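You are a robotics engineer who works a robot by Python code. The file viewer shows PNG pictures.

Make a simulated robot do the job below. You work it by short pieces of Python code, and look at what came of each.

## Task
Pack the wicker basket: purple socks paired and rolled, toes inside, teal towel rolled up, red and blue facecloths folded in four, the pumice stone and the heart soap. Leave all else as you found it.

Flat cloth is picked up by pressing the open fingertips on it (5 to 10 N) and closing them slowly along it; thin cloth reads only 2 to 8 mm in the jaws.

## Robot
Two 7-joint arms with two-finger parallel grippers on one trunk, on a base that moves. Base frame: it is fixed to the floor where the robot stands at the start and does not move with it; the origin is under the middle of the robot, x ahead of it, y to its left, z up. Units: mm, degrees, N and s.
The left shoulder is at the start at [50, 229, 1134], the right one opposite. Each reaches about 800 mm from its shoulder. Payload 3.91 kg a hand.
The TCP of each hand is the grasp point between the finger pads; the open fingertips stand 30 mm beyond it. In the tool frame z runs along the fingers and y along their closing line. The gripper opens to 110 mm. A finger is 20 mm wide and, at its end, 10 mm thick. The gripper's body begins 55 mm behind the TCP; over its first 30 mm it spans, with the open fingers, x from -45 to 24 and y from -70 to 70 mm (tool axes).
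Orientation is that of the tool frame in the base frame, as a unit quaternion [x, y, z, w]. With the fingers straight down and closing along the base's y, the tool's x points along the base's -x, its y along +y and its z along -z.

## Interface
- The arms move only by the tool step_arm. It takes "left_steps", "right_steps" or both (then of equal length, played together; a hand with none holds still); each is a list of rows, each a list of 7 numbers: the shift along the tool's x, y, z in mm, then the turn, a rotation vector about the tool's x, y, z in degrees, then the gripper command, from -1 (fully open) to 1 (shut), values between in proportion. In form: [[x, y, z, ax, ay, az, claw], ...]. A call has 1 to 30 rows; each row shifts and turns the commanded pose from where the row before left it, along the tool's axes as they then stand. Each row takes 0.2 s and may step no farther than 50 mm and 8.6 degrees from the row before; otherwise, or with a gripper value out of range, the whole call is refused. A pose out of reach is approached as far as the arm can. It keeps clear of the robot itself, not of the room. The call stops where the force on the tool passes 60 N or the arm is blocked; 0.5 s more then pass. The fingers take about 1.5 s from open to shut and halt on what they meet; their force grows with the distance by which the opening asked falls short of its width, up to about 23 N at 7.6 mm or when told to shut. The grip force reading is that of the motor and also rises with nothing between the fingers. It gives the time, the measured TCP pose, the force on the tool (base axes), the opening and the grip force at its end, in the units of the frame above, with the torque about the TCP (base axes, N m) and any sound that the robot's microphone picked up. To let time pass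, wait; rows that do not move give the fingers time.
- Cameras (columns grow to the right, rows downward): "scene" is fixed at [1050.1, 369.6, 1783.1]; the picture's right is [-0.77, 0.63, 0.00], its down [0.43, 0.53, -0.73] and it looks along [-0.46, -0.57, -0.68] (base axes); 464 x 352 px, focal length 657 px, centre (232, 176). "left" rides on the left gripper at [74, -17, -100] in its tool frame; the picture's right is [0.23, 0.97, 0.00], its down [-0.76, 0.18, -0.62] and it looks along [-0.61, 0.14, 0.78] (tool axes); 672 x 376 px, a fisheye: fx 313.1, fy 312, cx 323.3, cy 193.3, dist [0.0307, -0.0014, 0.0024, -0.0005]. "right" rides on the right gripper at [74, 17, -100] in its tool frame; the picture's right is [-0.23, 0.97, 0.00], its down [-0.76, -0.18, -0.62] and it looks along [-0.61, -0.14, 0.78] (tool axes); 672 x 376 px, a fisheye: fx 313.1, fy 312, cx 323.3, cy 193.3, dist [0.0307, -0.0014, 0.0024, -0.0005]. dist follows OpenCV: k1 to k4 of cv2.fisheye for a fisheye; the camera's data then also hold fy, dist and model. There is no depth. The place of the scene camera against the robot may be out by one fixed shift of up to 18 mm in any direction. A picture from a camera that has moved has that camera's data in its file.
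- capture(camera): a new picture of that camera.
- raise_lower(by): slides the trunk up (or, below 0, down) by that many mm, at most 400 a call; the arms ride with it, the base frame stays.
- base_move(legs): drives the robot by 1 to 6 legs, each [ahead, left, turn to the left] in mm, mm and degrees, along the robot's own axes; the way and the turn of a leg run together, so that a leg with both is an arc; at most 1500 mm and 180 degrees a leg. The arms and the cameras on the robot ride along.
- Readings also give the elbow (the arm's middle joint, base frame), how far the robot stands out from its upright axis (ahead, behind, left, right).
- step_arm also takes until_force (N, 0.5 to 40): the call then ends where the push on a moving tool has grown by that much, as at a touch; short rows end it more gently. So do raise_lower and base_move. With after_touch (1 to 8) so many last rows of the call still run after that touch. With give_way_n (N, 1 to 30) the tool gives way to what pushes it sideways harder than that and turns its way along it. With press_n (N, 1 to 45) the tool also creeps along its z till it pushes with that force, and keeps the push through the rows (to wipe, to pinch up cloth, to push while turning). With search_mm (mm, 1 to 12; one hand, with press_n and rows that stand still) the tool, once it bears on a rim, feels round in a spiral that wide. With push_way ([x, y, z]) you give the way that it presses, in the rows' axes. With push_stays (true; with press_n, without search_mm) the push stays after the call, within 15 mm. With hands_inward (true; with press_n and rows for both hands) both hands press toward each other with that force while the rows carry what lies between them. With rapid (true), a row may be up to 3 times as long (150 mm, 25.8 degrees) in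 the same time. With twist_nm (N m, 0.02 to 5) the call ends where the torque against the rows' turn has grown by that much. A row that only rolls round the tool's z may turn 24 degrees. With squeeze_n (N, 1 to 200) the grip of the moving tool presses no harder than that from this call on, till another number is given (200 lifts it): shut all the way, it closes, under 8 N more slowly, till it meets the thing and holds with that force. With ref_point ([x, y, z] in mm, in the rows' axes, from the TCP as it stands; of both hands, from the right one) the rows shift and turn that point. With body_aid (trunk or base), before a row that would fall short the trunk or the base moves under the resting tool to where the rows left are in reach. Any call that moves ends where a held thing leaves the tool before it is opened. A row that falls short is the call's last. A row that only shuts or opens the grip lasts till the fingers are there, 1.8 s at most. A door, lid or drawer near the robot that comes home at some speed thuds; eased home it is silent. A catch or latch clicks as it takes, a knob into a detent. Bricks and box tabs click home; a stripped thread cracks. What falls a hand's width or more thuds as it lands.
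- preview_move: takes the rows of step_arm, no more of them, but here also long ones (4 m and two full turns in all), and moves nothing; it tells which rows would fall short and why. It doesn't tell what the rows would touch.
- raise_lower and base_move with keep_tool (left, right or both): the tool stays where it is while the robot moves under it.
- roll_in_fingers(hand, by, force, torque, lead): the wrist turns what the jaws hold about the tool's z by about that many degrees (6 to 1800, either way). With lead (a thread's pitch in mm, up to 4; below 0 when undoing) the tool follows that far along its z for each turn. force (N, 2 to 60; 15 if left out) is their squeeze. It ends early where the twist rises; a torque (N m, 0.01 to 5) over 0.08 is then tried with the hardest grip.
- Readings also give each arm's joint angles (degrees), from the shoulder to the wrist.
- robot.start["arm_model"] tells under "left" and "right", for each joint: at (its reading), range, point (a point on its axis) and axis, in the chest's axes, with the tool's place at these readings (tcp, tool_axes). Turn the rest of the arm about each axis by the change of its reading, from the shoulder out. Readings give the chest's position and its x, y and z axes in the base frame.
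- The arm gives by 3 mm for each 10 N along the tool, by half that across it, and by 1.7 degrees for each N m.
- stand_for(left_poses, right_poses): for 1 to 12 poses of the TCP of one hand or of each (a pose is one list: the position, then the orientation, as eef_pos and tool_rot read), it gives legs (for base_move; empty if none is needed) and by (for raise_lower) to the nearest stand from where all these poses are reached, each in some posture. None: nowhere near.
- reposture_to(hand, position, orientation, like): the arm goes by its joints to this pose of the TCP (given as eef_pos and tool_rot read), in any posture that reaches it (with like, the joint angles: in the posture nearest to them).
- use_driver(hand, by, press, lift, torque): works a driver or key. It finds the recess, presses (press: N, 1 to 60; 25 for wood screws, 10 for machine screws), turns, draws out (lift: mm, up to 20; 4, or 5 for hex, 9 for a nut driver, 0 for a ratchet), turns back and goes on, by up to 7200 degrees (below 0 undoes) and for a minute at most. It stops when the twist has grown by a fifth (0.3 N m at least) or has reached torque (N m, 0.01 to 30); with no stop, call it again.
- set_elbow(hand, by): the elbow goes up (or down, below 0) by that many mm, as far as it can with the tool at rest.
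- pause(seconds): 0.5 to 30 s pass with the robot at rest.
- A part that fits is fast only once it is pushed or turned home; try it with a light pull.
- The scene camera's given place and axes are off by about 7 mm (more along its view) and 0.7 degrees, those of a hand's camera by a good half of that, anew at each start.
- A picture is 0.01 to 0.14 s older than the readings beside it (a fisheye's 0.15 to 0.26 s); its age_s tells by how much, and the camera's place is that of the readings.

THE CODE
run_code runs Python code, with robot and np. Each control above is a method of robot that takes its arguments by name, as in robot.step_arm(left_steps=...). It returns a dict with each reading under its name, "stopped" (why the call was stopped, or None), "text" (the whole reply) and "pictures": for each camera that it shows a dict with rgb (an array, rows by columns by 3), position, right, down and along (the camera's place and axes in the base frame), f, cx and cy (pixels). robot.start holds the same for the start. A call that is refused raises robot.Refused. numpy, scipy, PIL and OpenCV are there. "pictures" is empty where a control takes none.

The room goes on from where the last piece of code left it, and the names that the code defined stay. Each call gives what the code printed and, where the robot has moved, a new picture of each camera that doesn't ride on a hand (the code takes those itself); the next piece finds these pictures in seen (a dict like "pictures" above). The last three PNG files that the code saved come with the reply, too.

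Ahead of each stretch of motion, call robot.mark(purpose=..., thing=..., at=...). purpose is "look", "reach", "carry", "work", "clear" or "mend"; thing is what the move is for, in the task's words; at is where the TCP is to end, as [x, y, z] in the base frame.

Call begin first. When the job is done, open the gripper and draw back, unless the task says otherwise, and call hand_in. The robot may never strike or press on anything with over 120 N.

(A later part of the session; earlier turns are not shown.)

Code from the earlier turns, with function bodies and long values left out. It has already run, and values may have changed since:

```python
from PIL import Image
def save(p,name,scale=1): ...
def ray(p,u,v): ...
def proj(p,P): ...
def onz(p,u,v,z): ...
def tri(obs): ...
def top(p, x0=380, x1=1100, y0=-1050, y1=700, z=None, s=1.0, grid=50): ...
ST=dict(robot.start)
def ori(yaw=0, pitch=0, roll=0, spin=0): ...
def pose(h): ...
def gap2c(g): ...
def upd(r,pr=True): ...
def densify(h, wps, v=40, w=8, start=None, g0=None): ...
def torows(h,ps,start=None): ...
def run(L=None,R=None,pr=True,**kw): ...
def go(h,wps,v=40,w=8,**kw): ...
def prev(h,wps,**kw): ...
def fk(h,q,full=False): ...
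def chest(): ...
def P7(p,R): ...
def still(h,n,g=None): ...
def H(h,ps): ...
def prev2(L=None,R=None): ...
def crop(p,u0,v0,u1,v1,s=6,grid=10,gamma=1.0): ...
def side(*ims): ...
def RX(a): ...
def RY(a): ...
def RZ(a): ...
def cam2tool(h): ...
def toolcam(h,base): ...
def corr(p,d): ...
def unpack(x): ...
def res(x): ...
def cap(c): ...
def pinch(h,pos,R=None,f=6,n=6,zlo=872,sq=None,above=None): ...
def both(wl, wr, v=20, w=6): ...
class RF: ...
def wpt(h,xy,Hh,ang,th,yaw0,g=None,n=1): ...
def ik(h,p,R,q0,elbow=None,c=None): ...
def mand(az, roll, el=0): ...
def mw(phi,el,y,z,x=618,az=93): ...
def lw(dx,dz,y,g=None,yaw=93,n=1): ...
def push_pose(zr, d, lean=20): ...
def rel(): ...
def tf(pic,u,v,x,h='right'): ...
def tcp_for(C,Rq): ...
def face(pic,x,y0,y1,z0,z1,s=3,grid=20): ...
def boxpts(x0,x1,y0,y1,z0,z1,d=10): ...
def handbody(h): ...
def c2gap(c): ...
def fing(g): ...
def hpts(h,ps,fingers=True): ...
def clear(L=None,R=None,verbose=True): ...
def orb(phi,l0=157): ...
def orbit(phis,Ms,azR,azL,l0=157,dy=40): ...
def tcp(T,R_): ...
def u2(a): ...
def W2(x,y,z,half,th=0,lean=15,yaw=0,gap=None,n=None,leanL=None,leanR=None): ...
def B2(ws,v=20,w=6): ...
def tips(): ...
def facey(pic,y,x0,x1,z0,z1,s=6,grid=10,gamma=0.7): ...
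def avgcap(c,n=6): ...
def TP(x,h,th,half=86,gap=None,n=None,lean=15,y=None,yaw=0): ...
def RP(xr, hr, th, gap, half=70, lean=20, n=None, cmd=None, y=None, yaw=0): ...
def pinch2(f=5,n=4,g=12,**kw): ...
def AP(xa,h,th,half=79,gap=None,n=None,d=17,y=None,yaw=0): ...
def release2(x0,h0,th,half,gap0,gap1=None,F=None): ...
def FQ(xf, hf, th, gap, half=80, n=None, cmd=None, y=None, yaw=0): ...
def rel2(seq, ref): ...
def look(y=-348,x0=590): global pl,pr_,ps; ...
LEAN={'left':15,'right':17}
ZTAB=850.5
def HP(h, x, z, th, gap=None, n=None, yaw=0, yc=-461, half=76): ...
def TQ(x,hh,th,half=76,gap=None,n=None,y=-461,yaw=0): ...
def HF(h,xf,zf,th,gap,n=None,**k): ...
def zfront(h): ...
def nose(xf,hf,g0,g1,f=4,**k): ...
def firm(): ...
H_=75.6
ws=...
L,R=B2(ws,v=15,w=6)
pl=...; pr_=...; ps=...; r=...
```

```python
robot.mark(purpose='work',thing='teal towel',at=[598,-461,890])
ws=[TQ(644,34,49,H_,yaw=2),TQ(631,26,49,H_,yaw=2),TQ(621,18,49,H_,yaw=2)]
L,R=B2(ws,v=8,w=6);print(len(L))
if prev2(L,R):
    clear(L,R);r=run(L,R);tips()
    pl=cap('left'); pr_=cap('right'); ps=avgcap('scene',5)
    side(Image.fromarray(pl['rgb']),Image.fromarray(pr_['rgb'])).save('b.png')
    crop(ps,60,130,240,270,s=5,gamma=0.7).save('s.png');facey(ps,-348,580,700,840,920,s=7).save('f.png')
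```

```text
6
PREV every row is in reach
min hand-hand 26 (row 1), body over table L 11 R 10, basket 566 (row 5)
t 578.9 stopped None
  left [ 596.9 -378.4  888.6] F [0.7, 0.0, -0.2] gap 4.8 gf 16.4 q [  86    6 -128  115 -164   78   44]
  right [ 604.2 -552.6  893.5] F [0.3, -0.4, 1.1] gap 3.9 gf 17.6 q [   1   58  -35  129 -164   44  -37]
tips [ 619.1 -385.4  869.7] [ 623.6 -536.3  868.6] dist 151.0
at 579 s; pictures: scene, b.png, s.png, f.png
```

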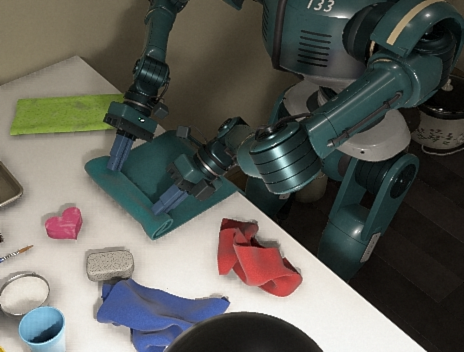

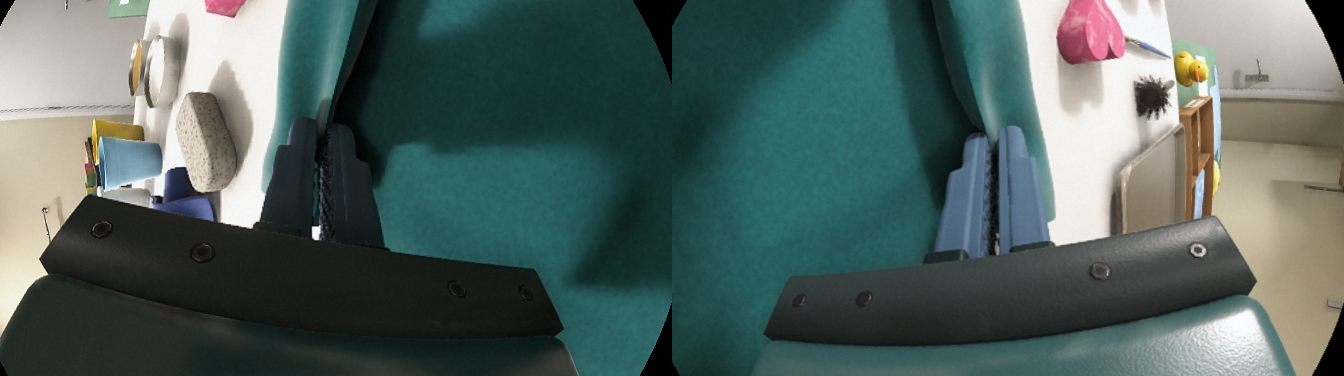

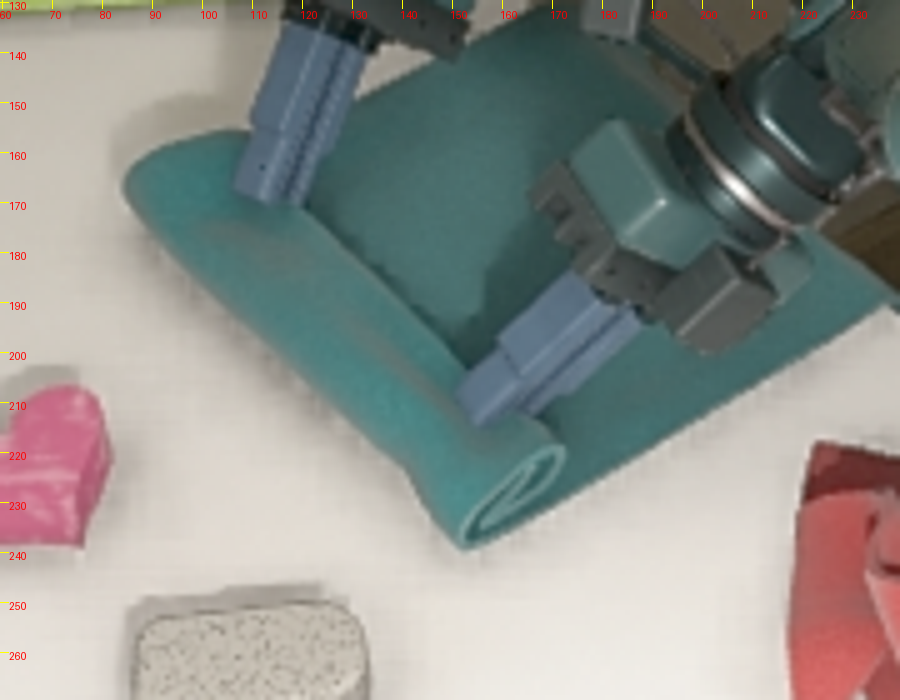

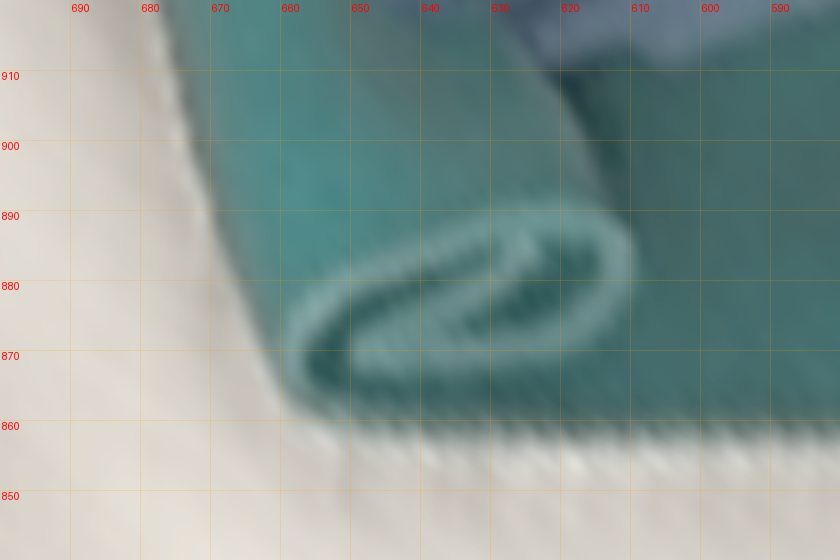

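```python
robot.mark(purpose='reach',thing='teal towel',at=[655,-378,935])
Fy=lambda x,hh,th,half,gap=None,n=None:TQ(x,hh,th,half,gap=gap,n=n,yaw=2)
ws=release2(621,18,49,H_,5,F=Fy)+[Fy(600,60,24,H_+2,gap=34),Fy(630,60,0,H_+2,gap=36),Fy(650,50,-13,H_,gap=36)]
L=densify('left',[a for a,b in ws],v=20,w=7);print(len(L))
if prev2(L,None):
    o=clear(L,None)
    if o[:,0].min()>12:
        r=run(L=L);tips();look(x0=590)
```

```text
16
PREV every row is in reach
min hand-hand 25 (row 2), body over table L 14 R 10, basket 567 (row 0)
t 582.5 stopped None
  left [ 653.  -377.6  928.7] F [-0.1, 0.3, -0.3] gap 34.7 gf 0.0 q [  86   12 -104   76  -71   67  -27]
  right [ 604.4 -552.2  893.6] F [0.3, -0.3, 0.9] gap 3.9 gf 17.1 q [   1   58  -34  129 -164   44  -38]
tips [ 646.6 -385.5  900.5] [ 623.8 -535.9  868.7] dist 155.4
at 582 s; pictures: scene, t.png, s.png, f.png
```

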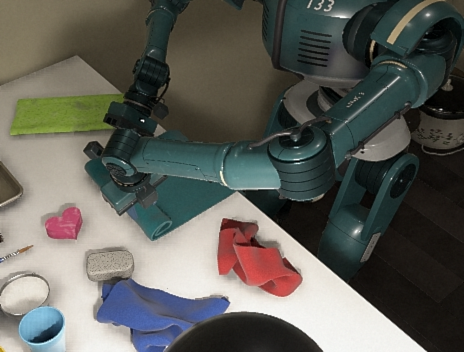

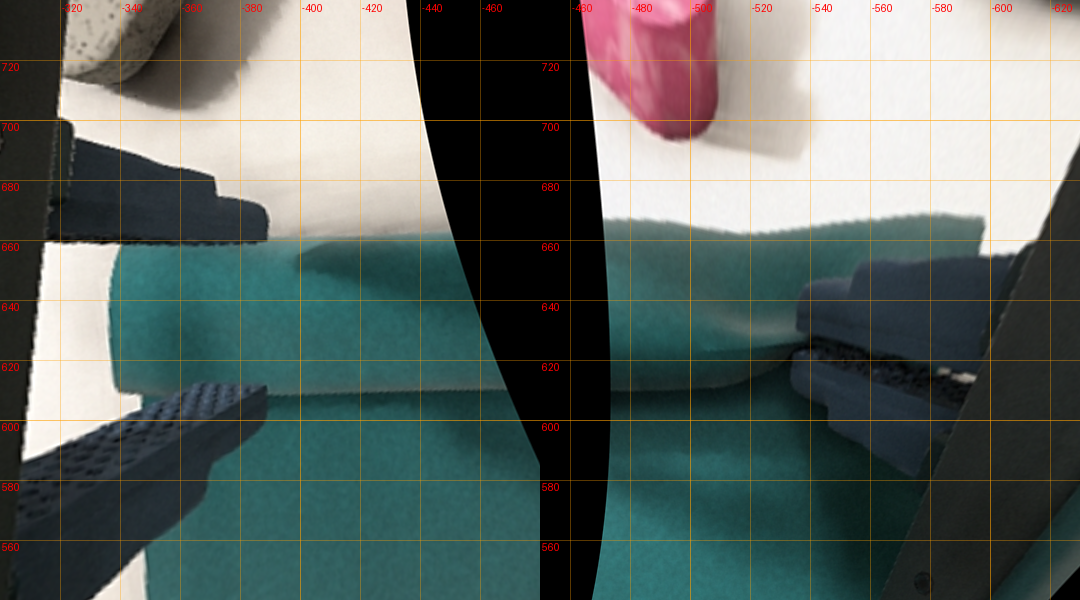

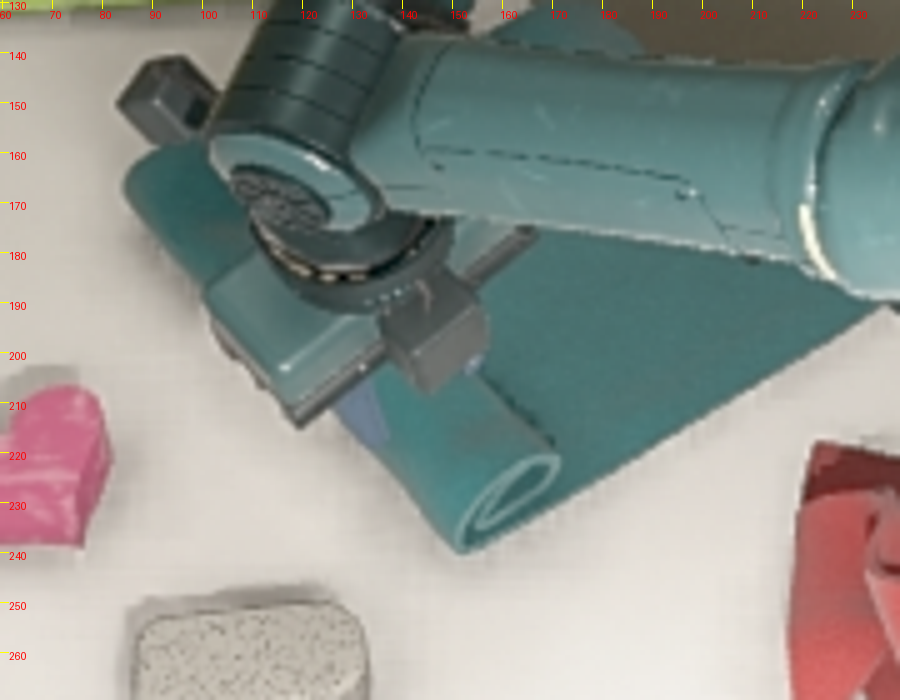

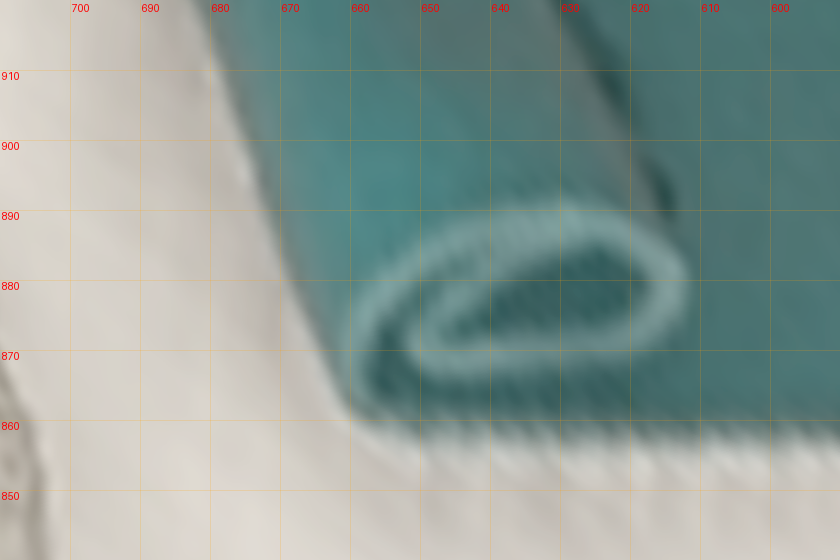

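```python
def runh(S,**kw):
    return run(L=S.get('left'),R=S.get('right'),**kw)
def nose1(h,xf,hf,g0,g1,f=4,**k):
    th0=-np.degrees(np.arcsin((hf-1)/(g0+10)))
    w=HF(h,xf,ZTAB+hf+1,th0,g0,4,**k);S={h:densify(h,[w],v=15,w=7)}
    o=clear(S.get('left'),S.get('right'))
    if o[:,0].min()<8: print('too close');return
    r=runh(S,pr=False)
    if r['stopped']: print(r['stopped']);return
    r=runh({h:still(h,2)},press_n=f,pr=False)
    z=zfront(h);d=pose(h)[0]-w[0];hh=z-ZTAB;print(h,'front height',round(hh,1),'offset',d.round(1),ST[h+'_force'])
    W=[]
    for i,g in enumerate(np.linspace(g0,g1,6)[1:]):
        th=-np.degrees(np.arcsin(np.clip((hh-1.0-0.3*i)/(g+10),0.05,0.45)))
        p=HF(h,xf,z,th,g,1,**k);W.append((p[0]+[d[0],d[1],0],)+p[1:])
    runh({h:densify(h,W,v=20,w=8)},press_n=f,pr=False)
    r=runh({h:[(*pose(h),1.0)]*2});
    if ST[h+'_grip_force']<12: firm()
    return r
robot.mark(purpose='reach',thing='teal towel',at=[648,-378,890])
r=nose1('left',632.5,14,35,20,yaw=2);tips()
robot.mark(purpose='reach',thing='teal towel',at=[662,-552,935])
ws=release2(621,18,49,H_,4,F=Fy)+[Fy(600,60,24,H_+3,gap=34),Fy(630,60,0,H_+3,gap=36),Fy(651,50,-15,H_,gap=36)]
R=densify('right',[b for a,b in ws],v=20,w=7)
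if ST['left_finger_gap']>3 and prev2(None,R):
    o=clear(None,R)
    if o[:,0].min()>10:
        r=run(R=R);tips();look(x0=590)
```

```text
min hand-hand 110 (row 0), body over table L 59 R 10, basket 572 (row 3)
left front height 12.2 offset [-0.5 -0.3 -2.7] [0.5, 0.8, 1.2]
t 587.3 stopped None
  left [ 648.5 -378.9  890.2] F [1.3, 0.3, 6.5] gap 13.8 gf 22.3 q [  80    9 -103   68  -68   70  -33]
  right [ 604.4 -552.4  893.4] F [0.5, -0.3, 0.8] gap 3.9 gf 17.5 q [   1   58  -34  129 -164   44  -38]
tips [ 639.1 -387.1  862.9] [ 623.8 -536.1  868.5] dist 149.9
PREV every row is in reach
min hand-hand 36 (row 16), body over table L 55 R 12, basket 571 (row 0)
t 591.8 stopped None
  left [ 648.6 -378.9  890.1] F [1.4, 0.1, 6.9] gap 13.8 gf 21.2 q [  80   10 -103   68  -68   70  -32]
  right [ 663.9 -552.8  934. ] F [-0.5, 0.4, -0.4] gap 35.0 gf 0.1 q [ 52  38 -49  84 -98 104 -52]
tips [ 639.2 -387.1  862.8] [ 654.1 -537.3  900.3] dist 155.5
at 592 s; pictures: scene, t.png, s.png, f.png
```

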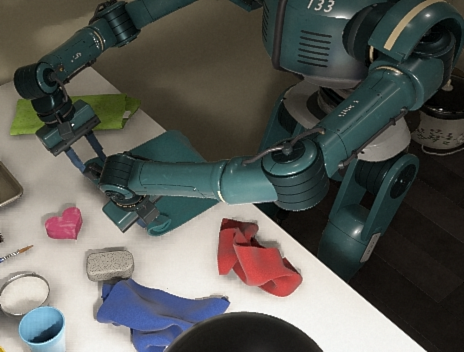

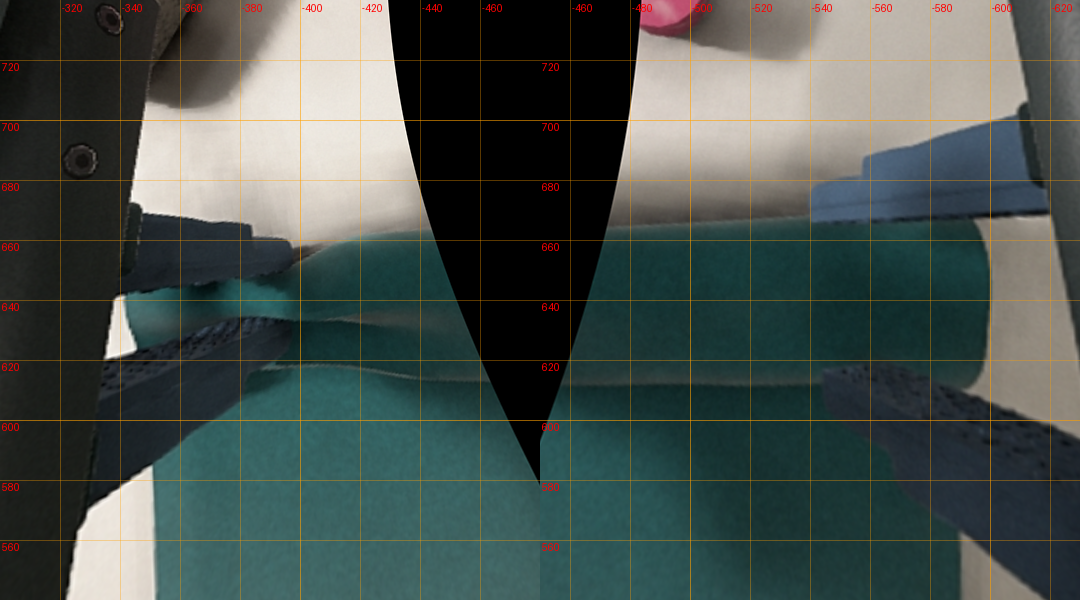

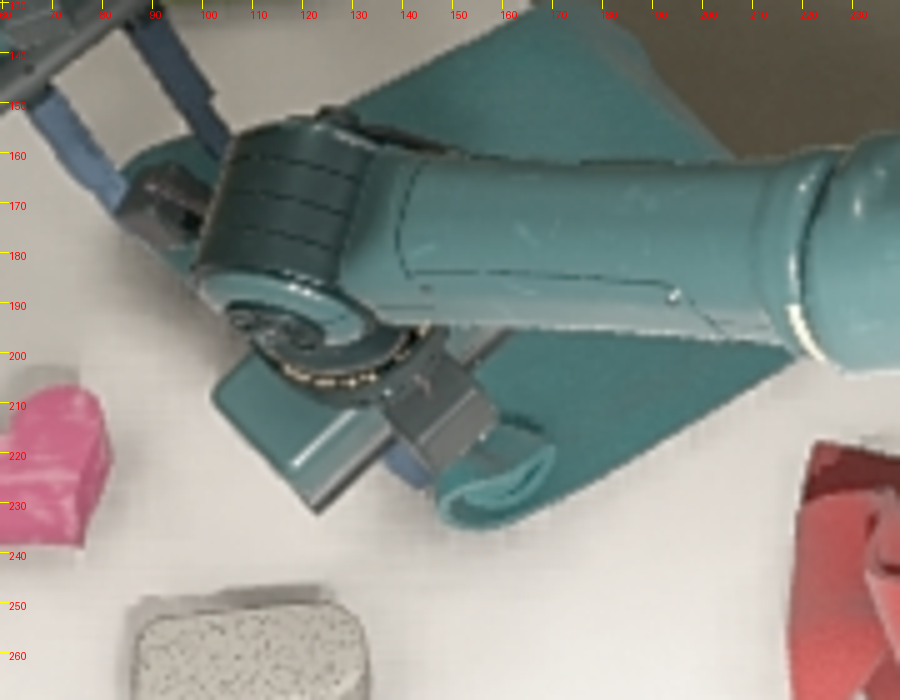

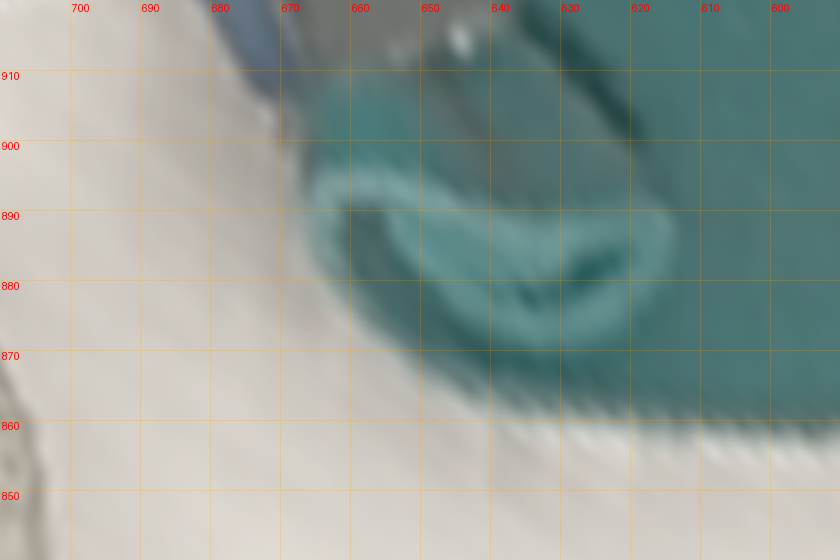

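```python
robot.mark(purpose='reach',thing='teal towel',at=[655,-552,896])
r=nose1('right',632.5,13,35,20,yaw=2);tips()
pl=cap('left'); pr_=cap('right')
side(Image.fromarray(pl['rgb']),Image.fromarray(pr_['rgb'])).save('b.png')
```

```text
min hand-hand 26 (row 3), body over table L 55 R 59, basket 571 (row 0)
right front height 11.4 offset [-0.6  1.  -2.7] [0.1, -0.1, 0.4]
t 596.5 stopped None
  left [ 648.5 -378.9  890.2] F [1.6, -0.1, 6.7] gap 13.8 gf 21.6 q [  80   10 -103   68  -68   70  -32]
  right [ 654.3 -549.8  892.4] F [-0.1, 0.3, 4.5] gap 13.3 gf 22.7 q [ 49  36 -51  81 -99 101 -54]
tips [ 639.1 -387.1  862.9] [ 643.2 -534.3  859.1] dist 147.2
at 597 s; pictures: scene, b.png
```

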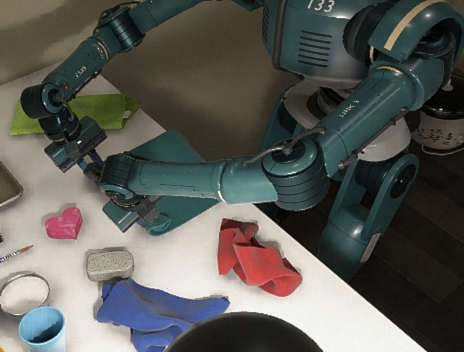

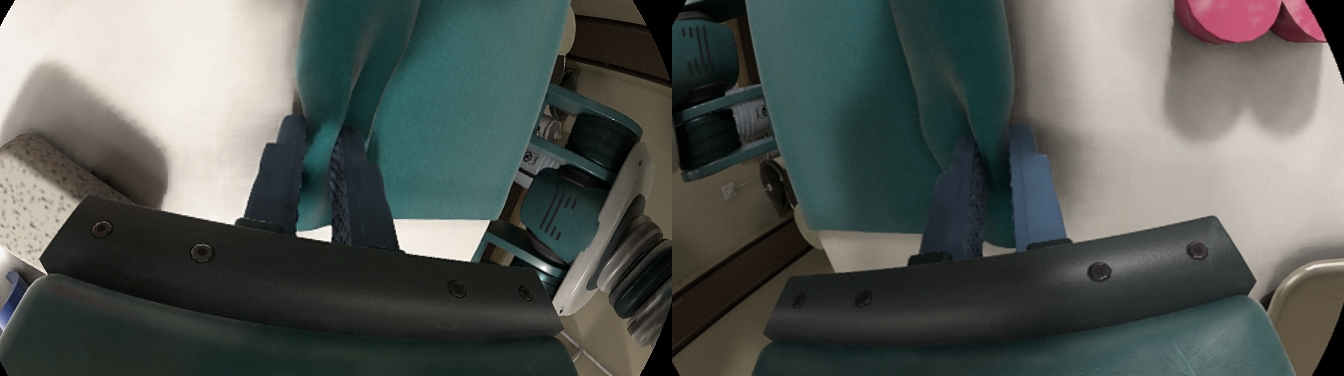

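```python
robot.mark(purpose='work',thing='teal towel',at=[622,-461,896])
H_=74.6
ws=[TQ(648,27,-15,74,yaw=2,n=2),TQ(672,42,-8,H_,yaw=1.5),TQ(690,47,0,H_,yaw=1),TQ(682,52,18,H_,yaw=1),TQ(669,49,35,H_,yaw=1),TQ(657,39,47,H_,yaw=1),TQ(647,28,49,H_,yaw=1)]
L,R=B2(ws,v=13,w=6);print(len(L))
def look2(y=-348,x0=590):
    global pl,pr_,ps
    pl=cap('left'); pr_=cap('right'); ps=avgcap('scene',5)
    side(Image.fromarray(pl['rgb']),Image.fromarray(pr_['rgb'])).save('b.png')
    crop(ps,60,130,240,270,s=5,gamma=0.7).save('s.png');facey(ps,y,x0,x0+120,840,920,s=7).save('f.png')
if prev2(L,R):
    clear(L,R);r=run(L,R);tips();look2()
```

```text
17
PREV every row is in reach
min hand-hand 23 (row 1), body over table L 21 R 20, basket 565 (row 16)
t 600.5 stopped None
  left [ 622.3 -378.1  895. ] F [0.5, 0.2, -0.2] gap 9.0 gf 20.2 q [  85    9 -124  113 -164   73   37]
  right [ 628.2 -551.   901.8] F [0.3, -0.9, 0.7] gap 11.0 gf 18.4 q [  12   60  -42  127 -162   45  -33]
tips [ 644.2 -385.6  876. ] [ 647.8 -534.9  877. ] dist 149.4
at 601 s; pictures: scene, b.png, s.png, f.png
```

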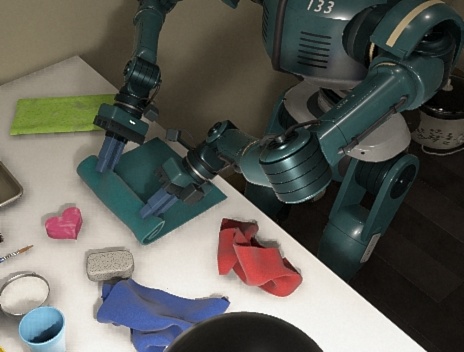

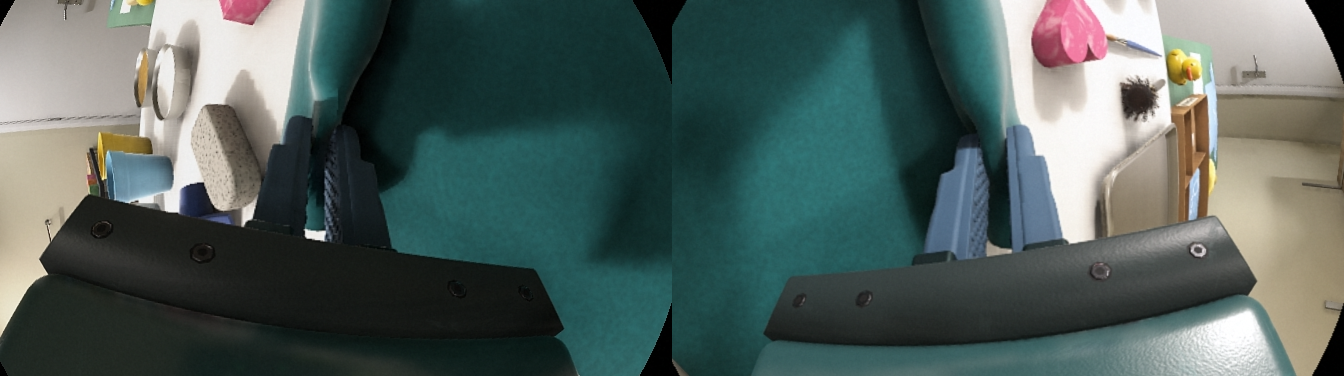

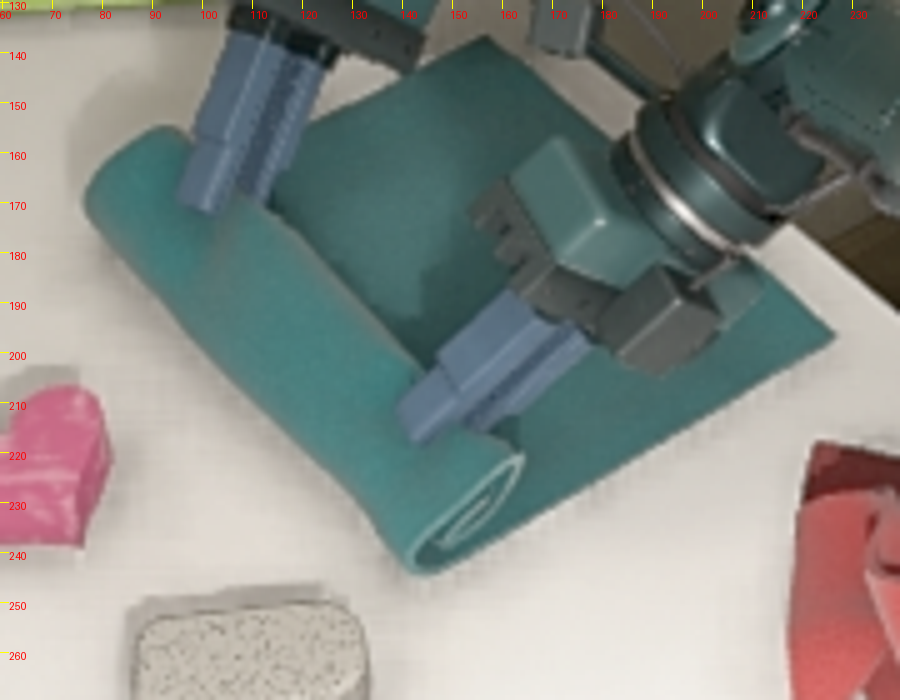

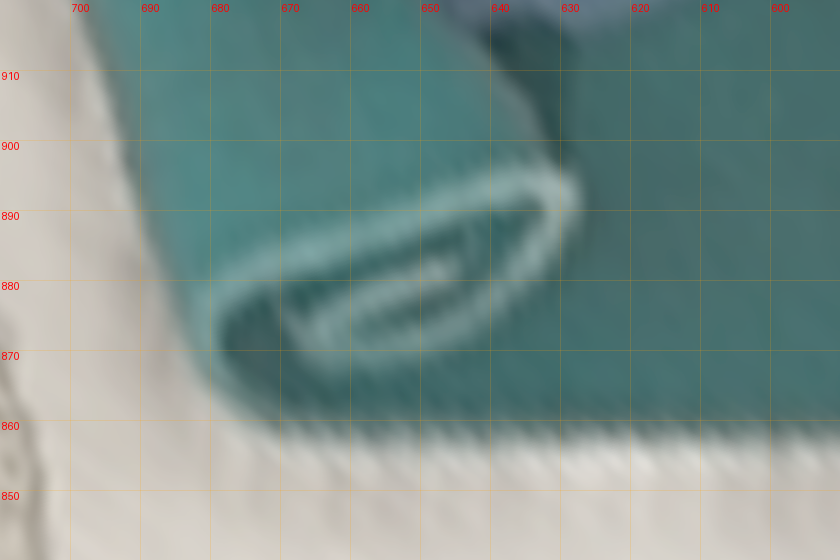

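```python
robot.mark(purpose='reach',thing='teal towel',at=[668,-461,935])
Fy=lambda x,hh,th,half,gap=None,n=None:TQ(x,hh,th,half,gap=gap,n=n,yaw=1)
def release3(x0,h0,th,half,gap0,F):
    t=np.radians(th);cx,cz=np.cos(t),np.sin(t);gap1=gap0+20;d=10
    return [F(x0+d*cx-2,h0+d*cz,th,half,gap=gap1,n=3),F(x0+d*cx-22,h0+d*cz+5,th,half,gap=gap1+4,n=2),F(x0+d*cx-42,h0+d*cz+20,th-5,half,gap=gap1+6,n=2)]
ws=[Fy(641,21.5,49,H_,n=2)]+release3(641,21.5,49,H_,10,Fy)+[Fy(612,62,24,H_,gap=38),Fy(640,64,0,H_+.5,gap=38),Fy(662,54,-15,H_+1,gap=38)]
L,R=B2(ws,v=20,w=7);print(len(L))
if prev2(L,R):
    clear(L,R);r=run(L,R);tips();look(x0=600)
```

```text
19
PREV every row is in reach
min hand-hand 24 (row 1), body over table L 15 R 13, basket 563 (row 0)
t 604.8 stopped None
  left [ 668.1 -378.3  932.4] F [0.1, 0.6, -0.6] gap 38.4 gf 0.1 q [  85   10 -101   70  -69   72  -32]
  right [ 673.  -551.5  939.2] F [-0.3, 0.3, -0.5] gap 37.5 gf 0.0 q [ 54  36 -49  82 -98 104 -52]
tips [ 660.5 -386.2  904.5] [ 663.2 -535.8  905.6] dist 149.6
at 605 s; pictures: scene, t.png, s.png, f.png
```

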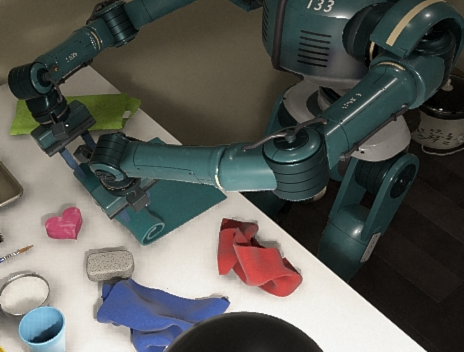

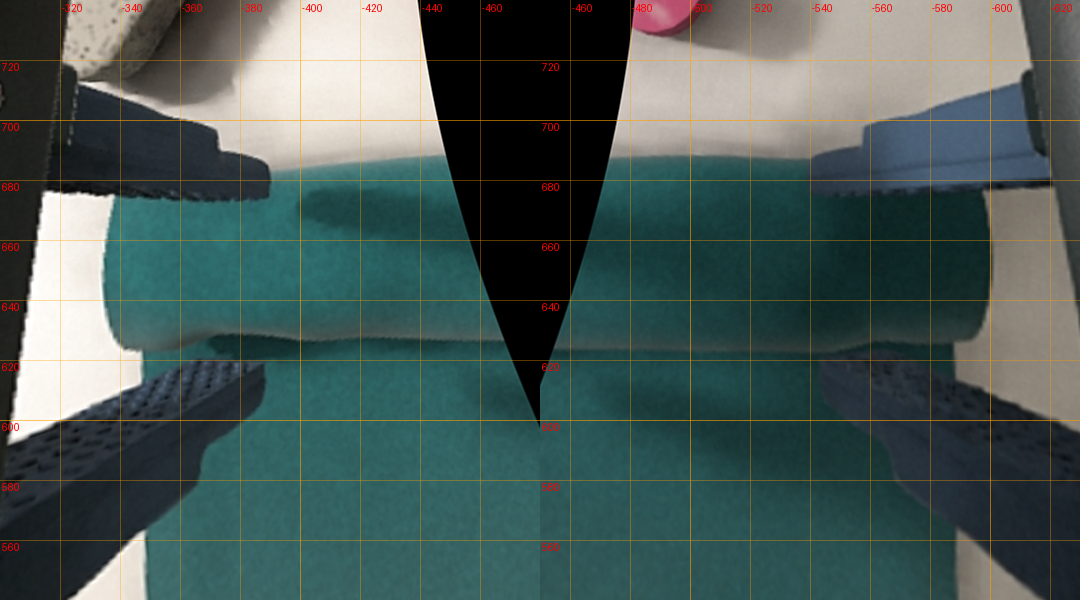

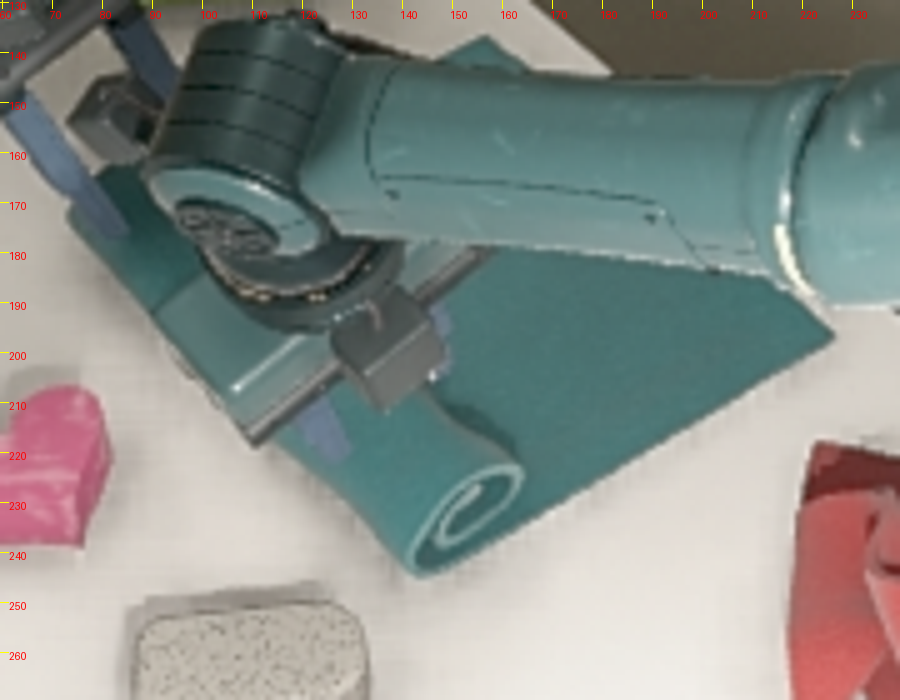

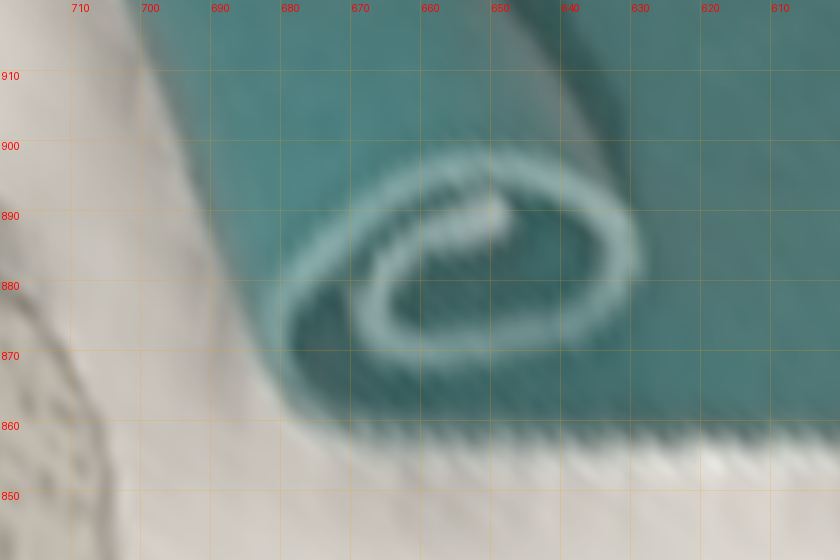

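```python
ps=avgcap('scene',12)
print(onz(ps,226,196.5,855),onz(ps,156.5,137,855))
crop(ps,135,215,170,250,s=24,gamma=0.6,grid=5).save('s.png')
a=top(pl,430,760,-480,-300,z=855,s=2.5,grid=20);b=top(pr_,430,760,-630,-450,z=861,s=2.5,grid=20)
side(a,b).save('t.png')
```

```text
[ 476.18386675 -353.37741574  855.        ] [ 476.49285824 -596.83778679  855.        ]
at 605 s; pictures: s.png, t.png
```

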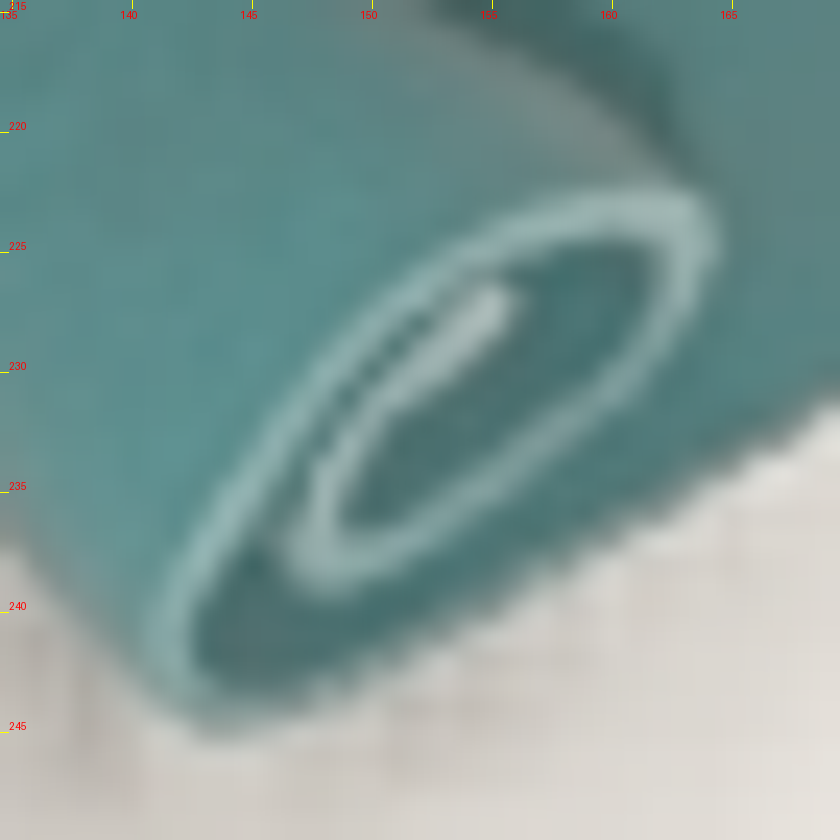

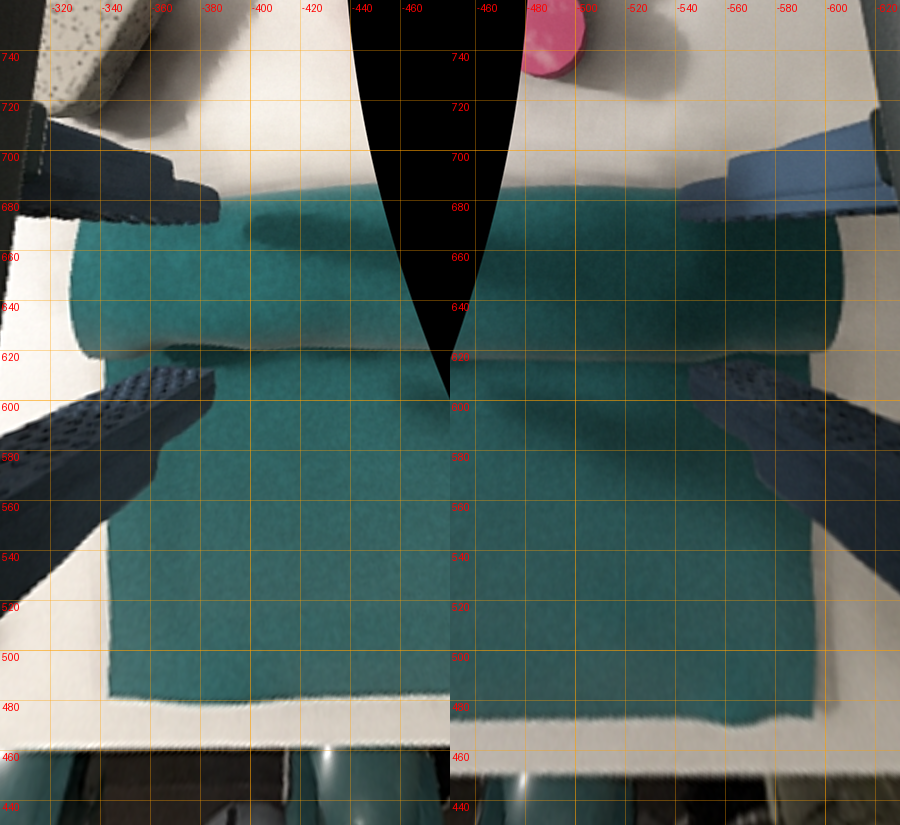

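```python
def nose2(xf,hf,g0,g1,f=4,**k):
    th0=-np.degrees(np.arcsin((hf-1)/(g0+10)))
    w={h:HF(h,xf,ZTAB+hf+0,th0,g0,5,**k) for h in LEAN}
    L,R=both([w['left']],[w['right']],v=15,w=7);clear(L,R)
    if not prev2(L,R): return
    r=run(L,R,pr=False)
    if r['stopped']: print(r['stopped']);return
    r=run(still('left',2),still('right',2),press_n=f,pr=False)
    S={}
    for h in LEAN:
        z=zfront(h);d=pose(h)[0]-w[h][0];hh=z-ZTAB;print(h,'front height',round(hh,1),'offset',d.round(1),ST[h+'_force'])
        S[h]=[]
        for i,g in enumerate(np.linspace(g0,g1,6)[1:]):
            th=-np.degrees(np.arcsin(np.clip((hh-1.0-0.3*i)/(g+10),0.05,0.45)))
            p=HF(h,xf,z,th,g,1,**k);S[h].append((p[0]+[d[0],d[1],0],)+p[1:])
    L,R=both(S['left'],S['right'],v=20,w=8)
    run(L,R,press_n=f,pr=False)
    r=run([(*pose('left'),1.0)]*2,[(*pose('right'),1.0)]*2);firm();return r
robot.mark(purpose='reach',thing='teal towel',at=[672,-461,893])
r=nose2(649.5,15,40,24,yaw=1);tips()
pl=cap('left'); pr_=cap('right'); ps=avgcap('scene',3)
side(Image.fromarray(pl['rgb']),Image.fromarray(pr_['rgb'])).save('b.png')
crop(ps,60,130,240,270,s=5,gamma=0.7).save('s.png')
```

```text
min hand-hand 26 (row 0), body over table L 60 R 58, basket 574 (row 4)
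PREV every row is in reach
left front height 14.9 offset [-0.1  1.3  0.1] [0.2, 0.5, 1.9]
right front height 12.2 offset [-0.4 -0.8 -2.4] [0.0, -0.2, 2.8]
t 610.3 stopped None
  left [ 668.8 -378.2  891.3] F [-0.7, -0.3, 6.5] gap 10.8 gf 21.8 q [  79    6 -100   58  -66   76  -39]
  right [ 671.8 -552.1  896.2] F [-0.7, -0.6, 6.0] gap 9.2 gf 23.6 q [ 52  35 -52  76 -99 101 -56]
tips [ 658.  -386.3  864.5] [ 661.  -536.4  862.9] dist 150.1
at 610 s; pictures: scene, b.png, s.png
```

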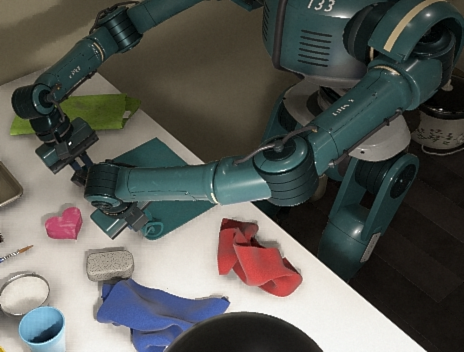

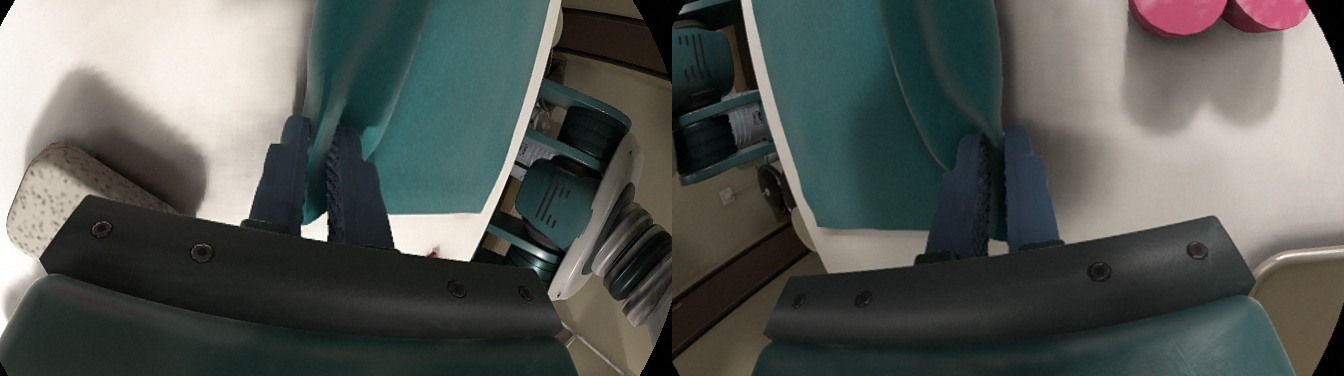

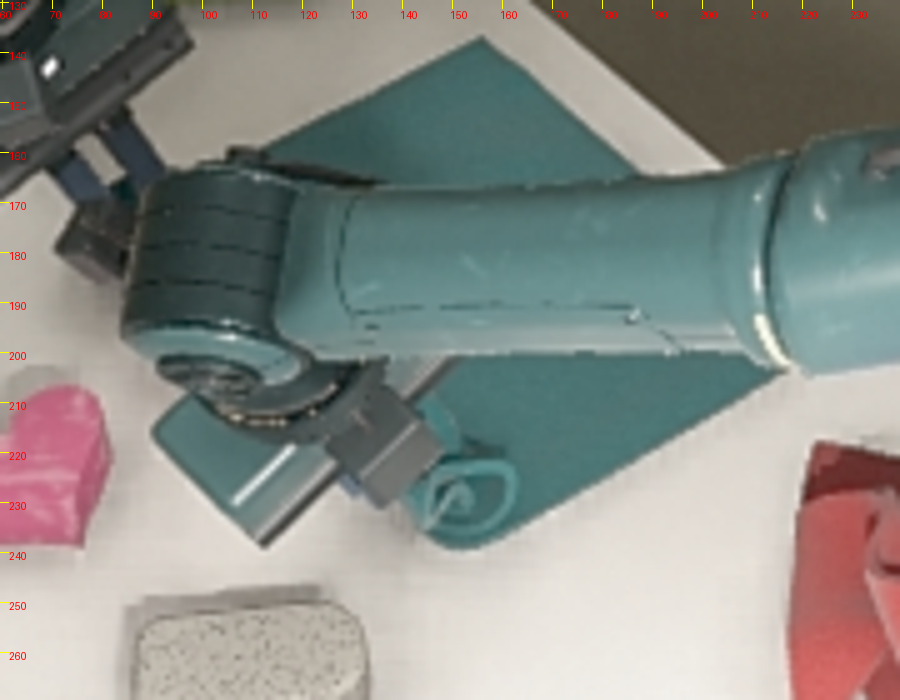

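```python
robot.mark(purpose='work',thing='teal towel',at=[622,-461,900])
H_=75.6
ws=[TQ(664,30,-15,75.2,yaw=1,n=2),TQ(680,46,-8,H_,yaw=1),TQ(690,54,0,H_,yaw=1),TQ(681,59,18,H_,yaw=1),TQ(668,55,35,H_,yaw=1),TQ(655,44,47,H_,yaw=1),TQ(644,32,49,H_,yaw=1)]
L,R=B2(ws,v=13,w=6);print(len(L))
if prev2(L,R):
    clear(L,R);r=run(L,R);tips();look2()
```

```text
16
PREV every row is in reach
min hand-hand 26 (row 1), body over table L 25 R 24, basket 565 (row 15)
t 614.0 stopped None
  left [ 621.8 -376.7  898.7] F [0.5, 0.1, -0.4] gap 8.3 gf 16.3 q [  86    9 -124  113 -164   73   38]
  right [ 625.5 -552.6  904.2] F [0.9, -0.5, 0.7] gap 7.6 gf 20.2 q [  13   60  -43  127 -162   45  -32]
tips [ 643.9 -384.1  879.8] [ 645.  -536.6  879.3] dist 152.5
at 614 s; pictures: scene, b.png, s.png, f.png
```

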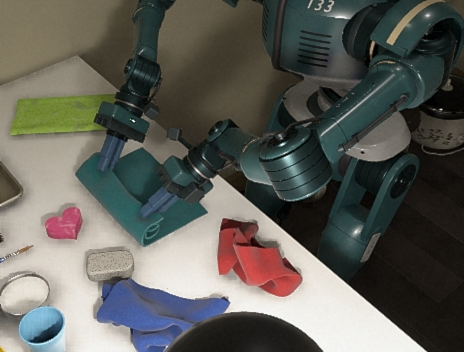

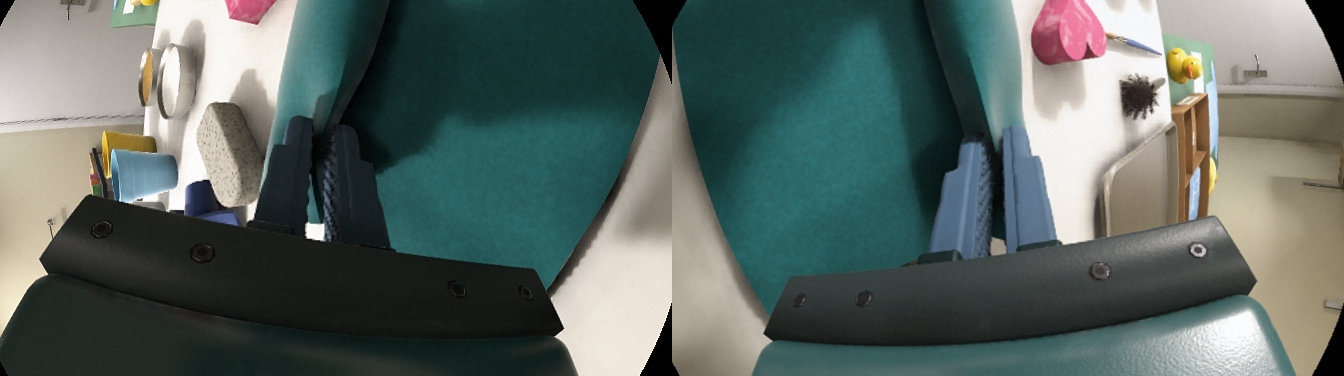

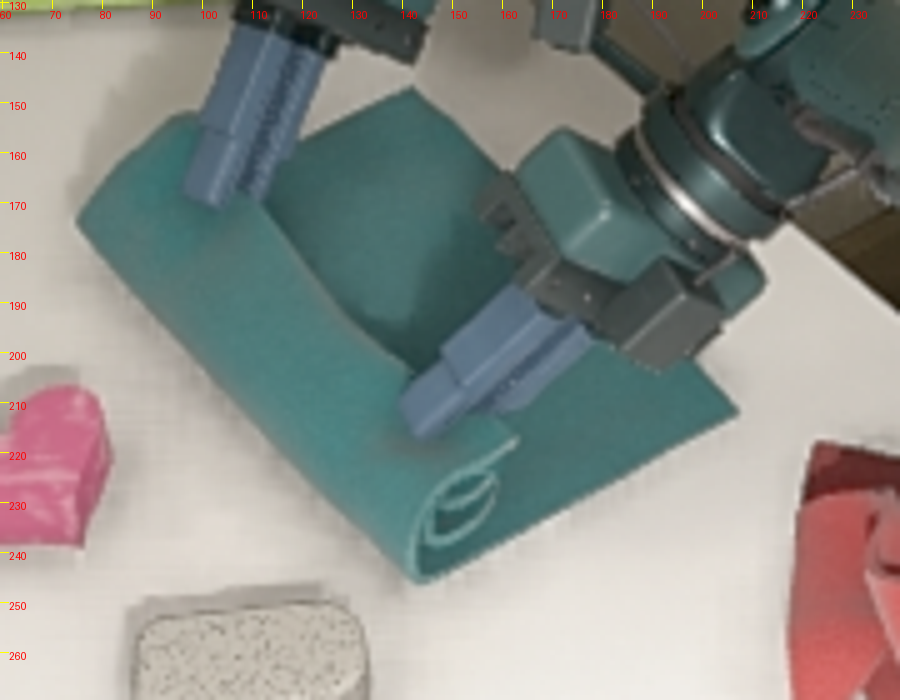

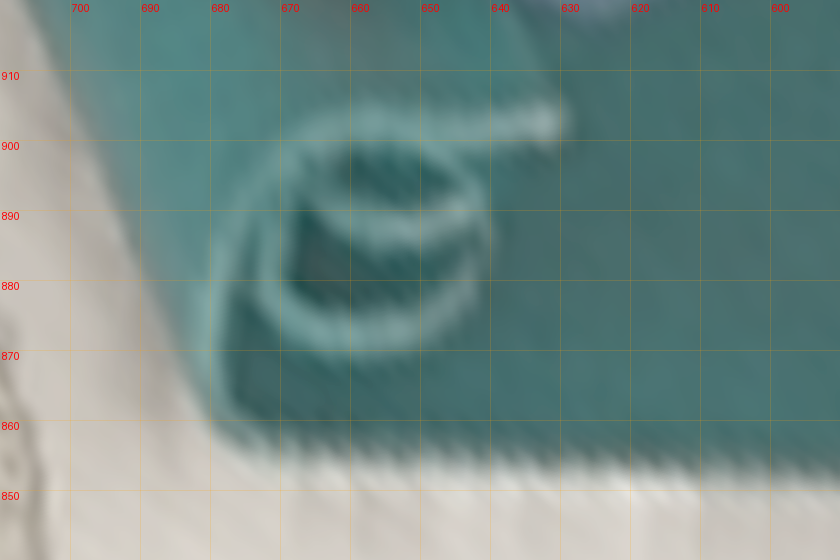

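```python
robot.mark(purpose='work',thing='teal towel',at=[606,-461,893])
ws=[Fy(635,26,49,H_,n=2),Fy(628,21,49,H_,n=2)]
L,R=B2(ws,v=10,w=6);clear(L,R)
if prev2(L,R):
    r=run(L,R);ps=avgcap('scene',5);facey(ps,-350,590,710,840,920,s=7).save('f0.png')
    robot.mark(purpose='reach',thing='teal towel',at=[655,-378,940])
    ws=release3(628,21,49,H_,8,Fy)+[Fy(598,64,24,H_+2,gap=40),Fy(628,68,0,H_+2,gap=42),Fy(650,60,-16,H_+1,gap=42)]
    L=densify('left',[a for a,b in ws],v=20,w=7)
    if prev2(L,None) and clear(L,None)[:,0].min()>12:
        r=run(L=L);tips();look(-350,590)
        side(Image.open('f0.png'),Image.open('f.png')).save('f.png')
```

```text
min hand-hand 26 (row 3), body over table L 14 R 13, basket 563 (row 0)
PREV every row is in reach
t 615.2 stopped None
  left [ 604.1 -377.8  891.2] F [0.7, 0.2, 0.2] gap 8.3 gf 16.2 q [  86    7 -127  114 -164   75   42]
  right [ 610.4 -553.3  897.7] F [0.1, -0.2, 0.5] gap 7.6 gf 19.7 q [   4   59  -36  129 -164   45  -35]
PREV every row is in reach
min hand-hand 27 (row 2), body over table L 17 R 14, basket 563 (row 0)
t 619.0 stopped None
  left [ 656.6 -376.   938.3] F [0.2, 0.5, -0.3] gap 43.0 gf 0.1 q [  86   11 -102   73  -68   71  -30]
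  right [ 610.5 -553.   896.6] F [0.3, -0.5, 0.5] gap 7.6 gf 19.6 q [   4   59  -36  128 -164   44  -35]
tips [ 648.6 -383.9  910.5] [ 630.  -536.8  871.8] dist 158.8
at 619 s; pictures: scene, t.png, s.png, f.png
```

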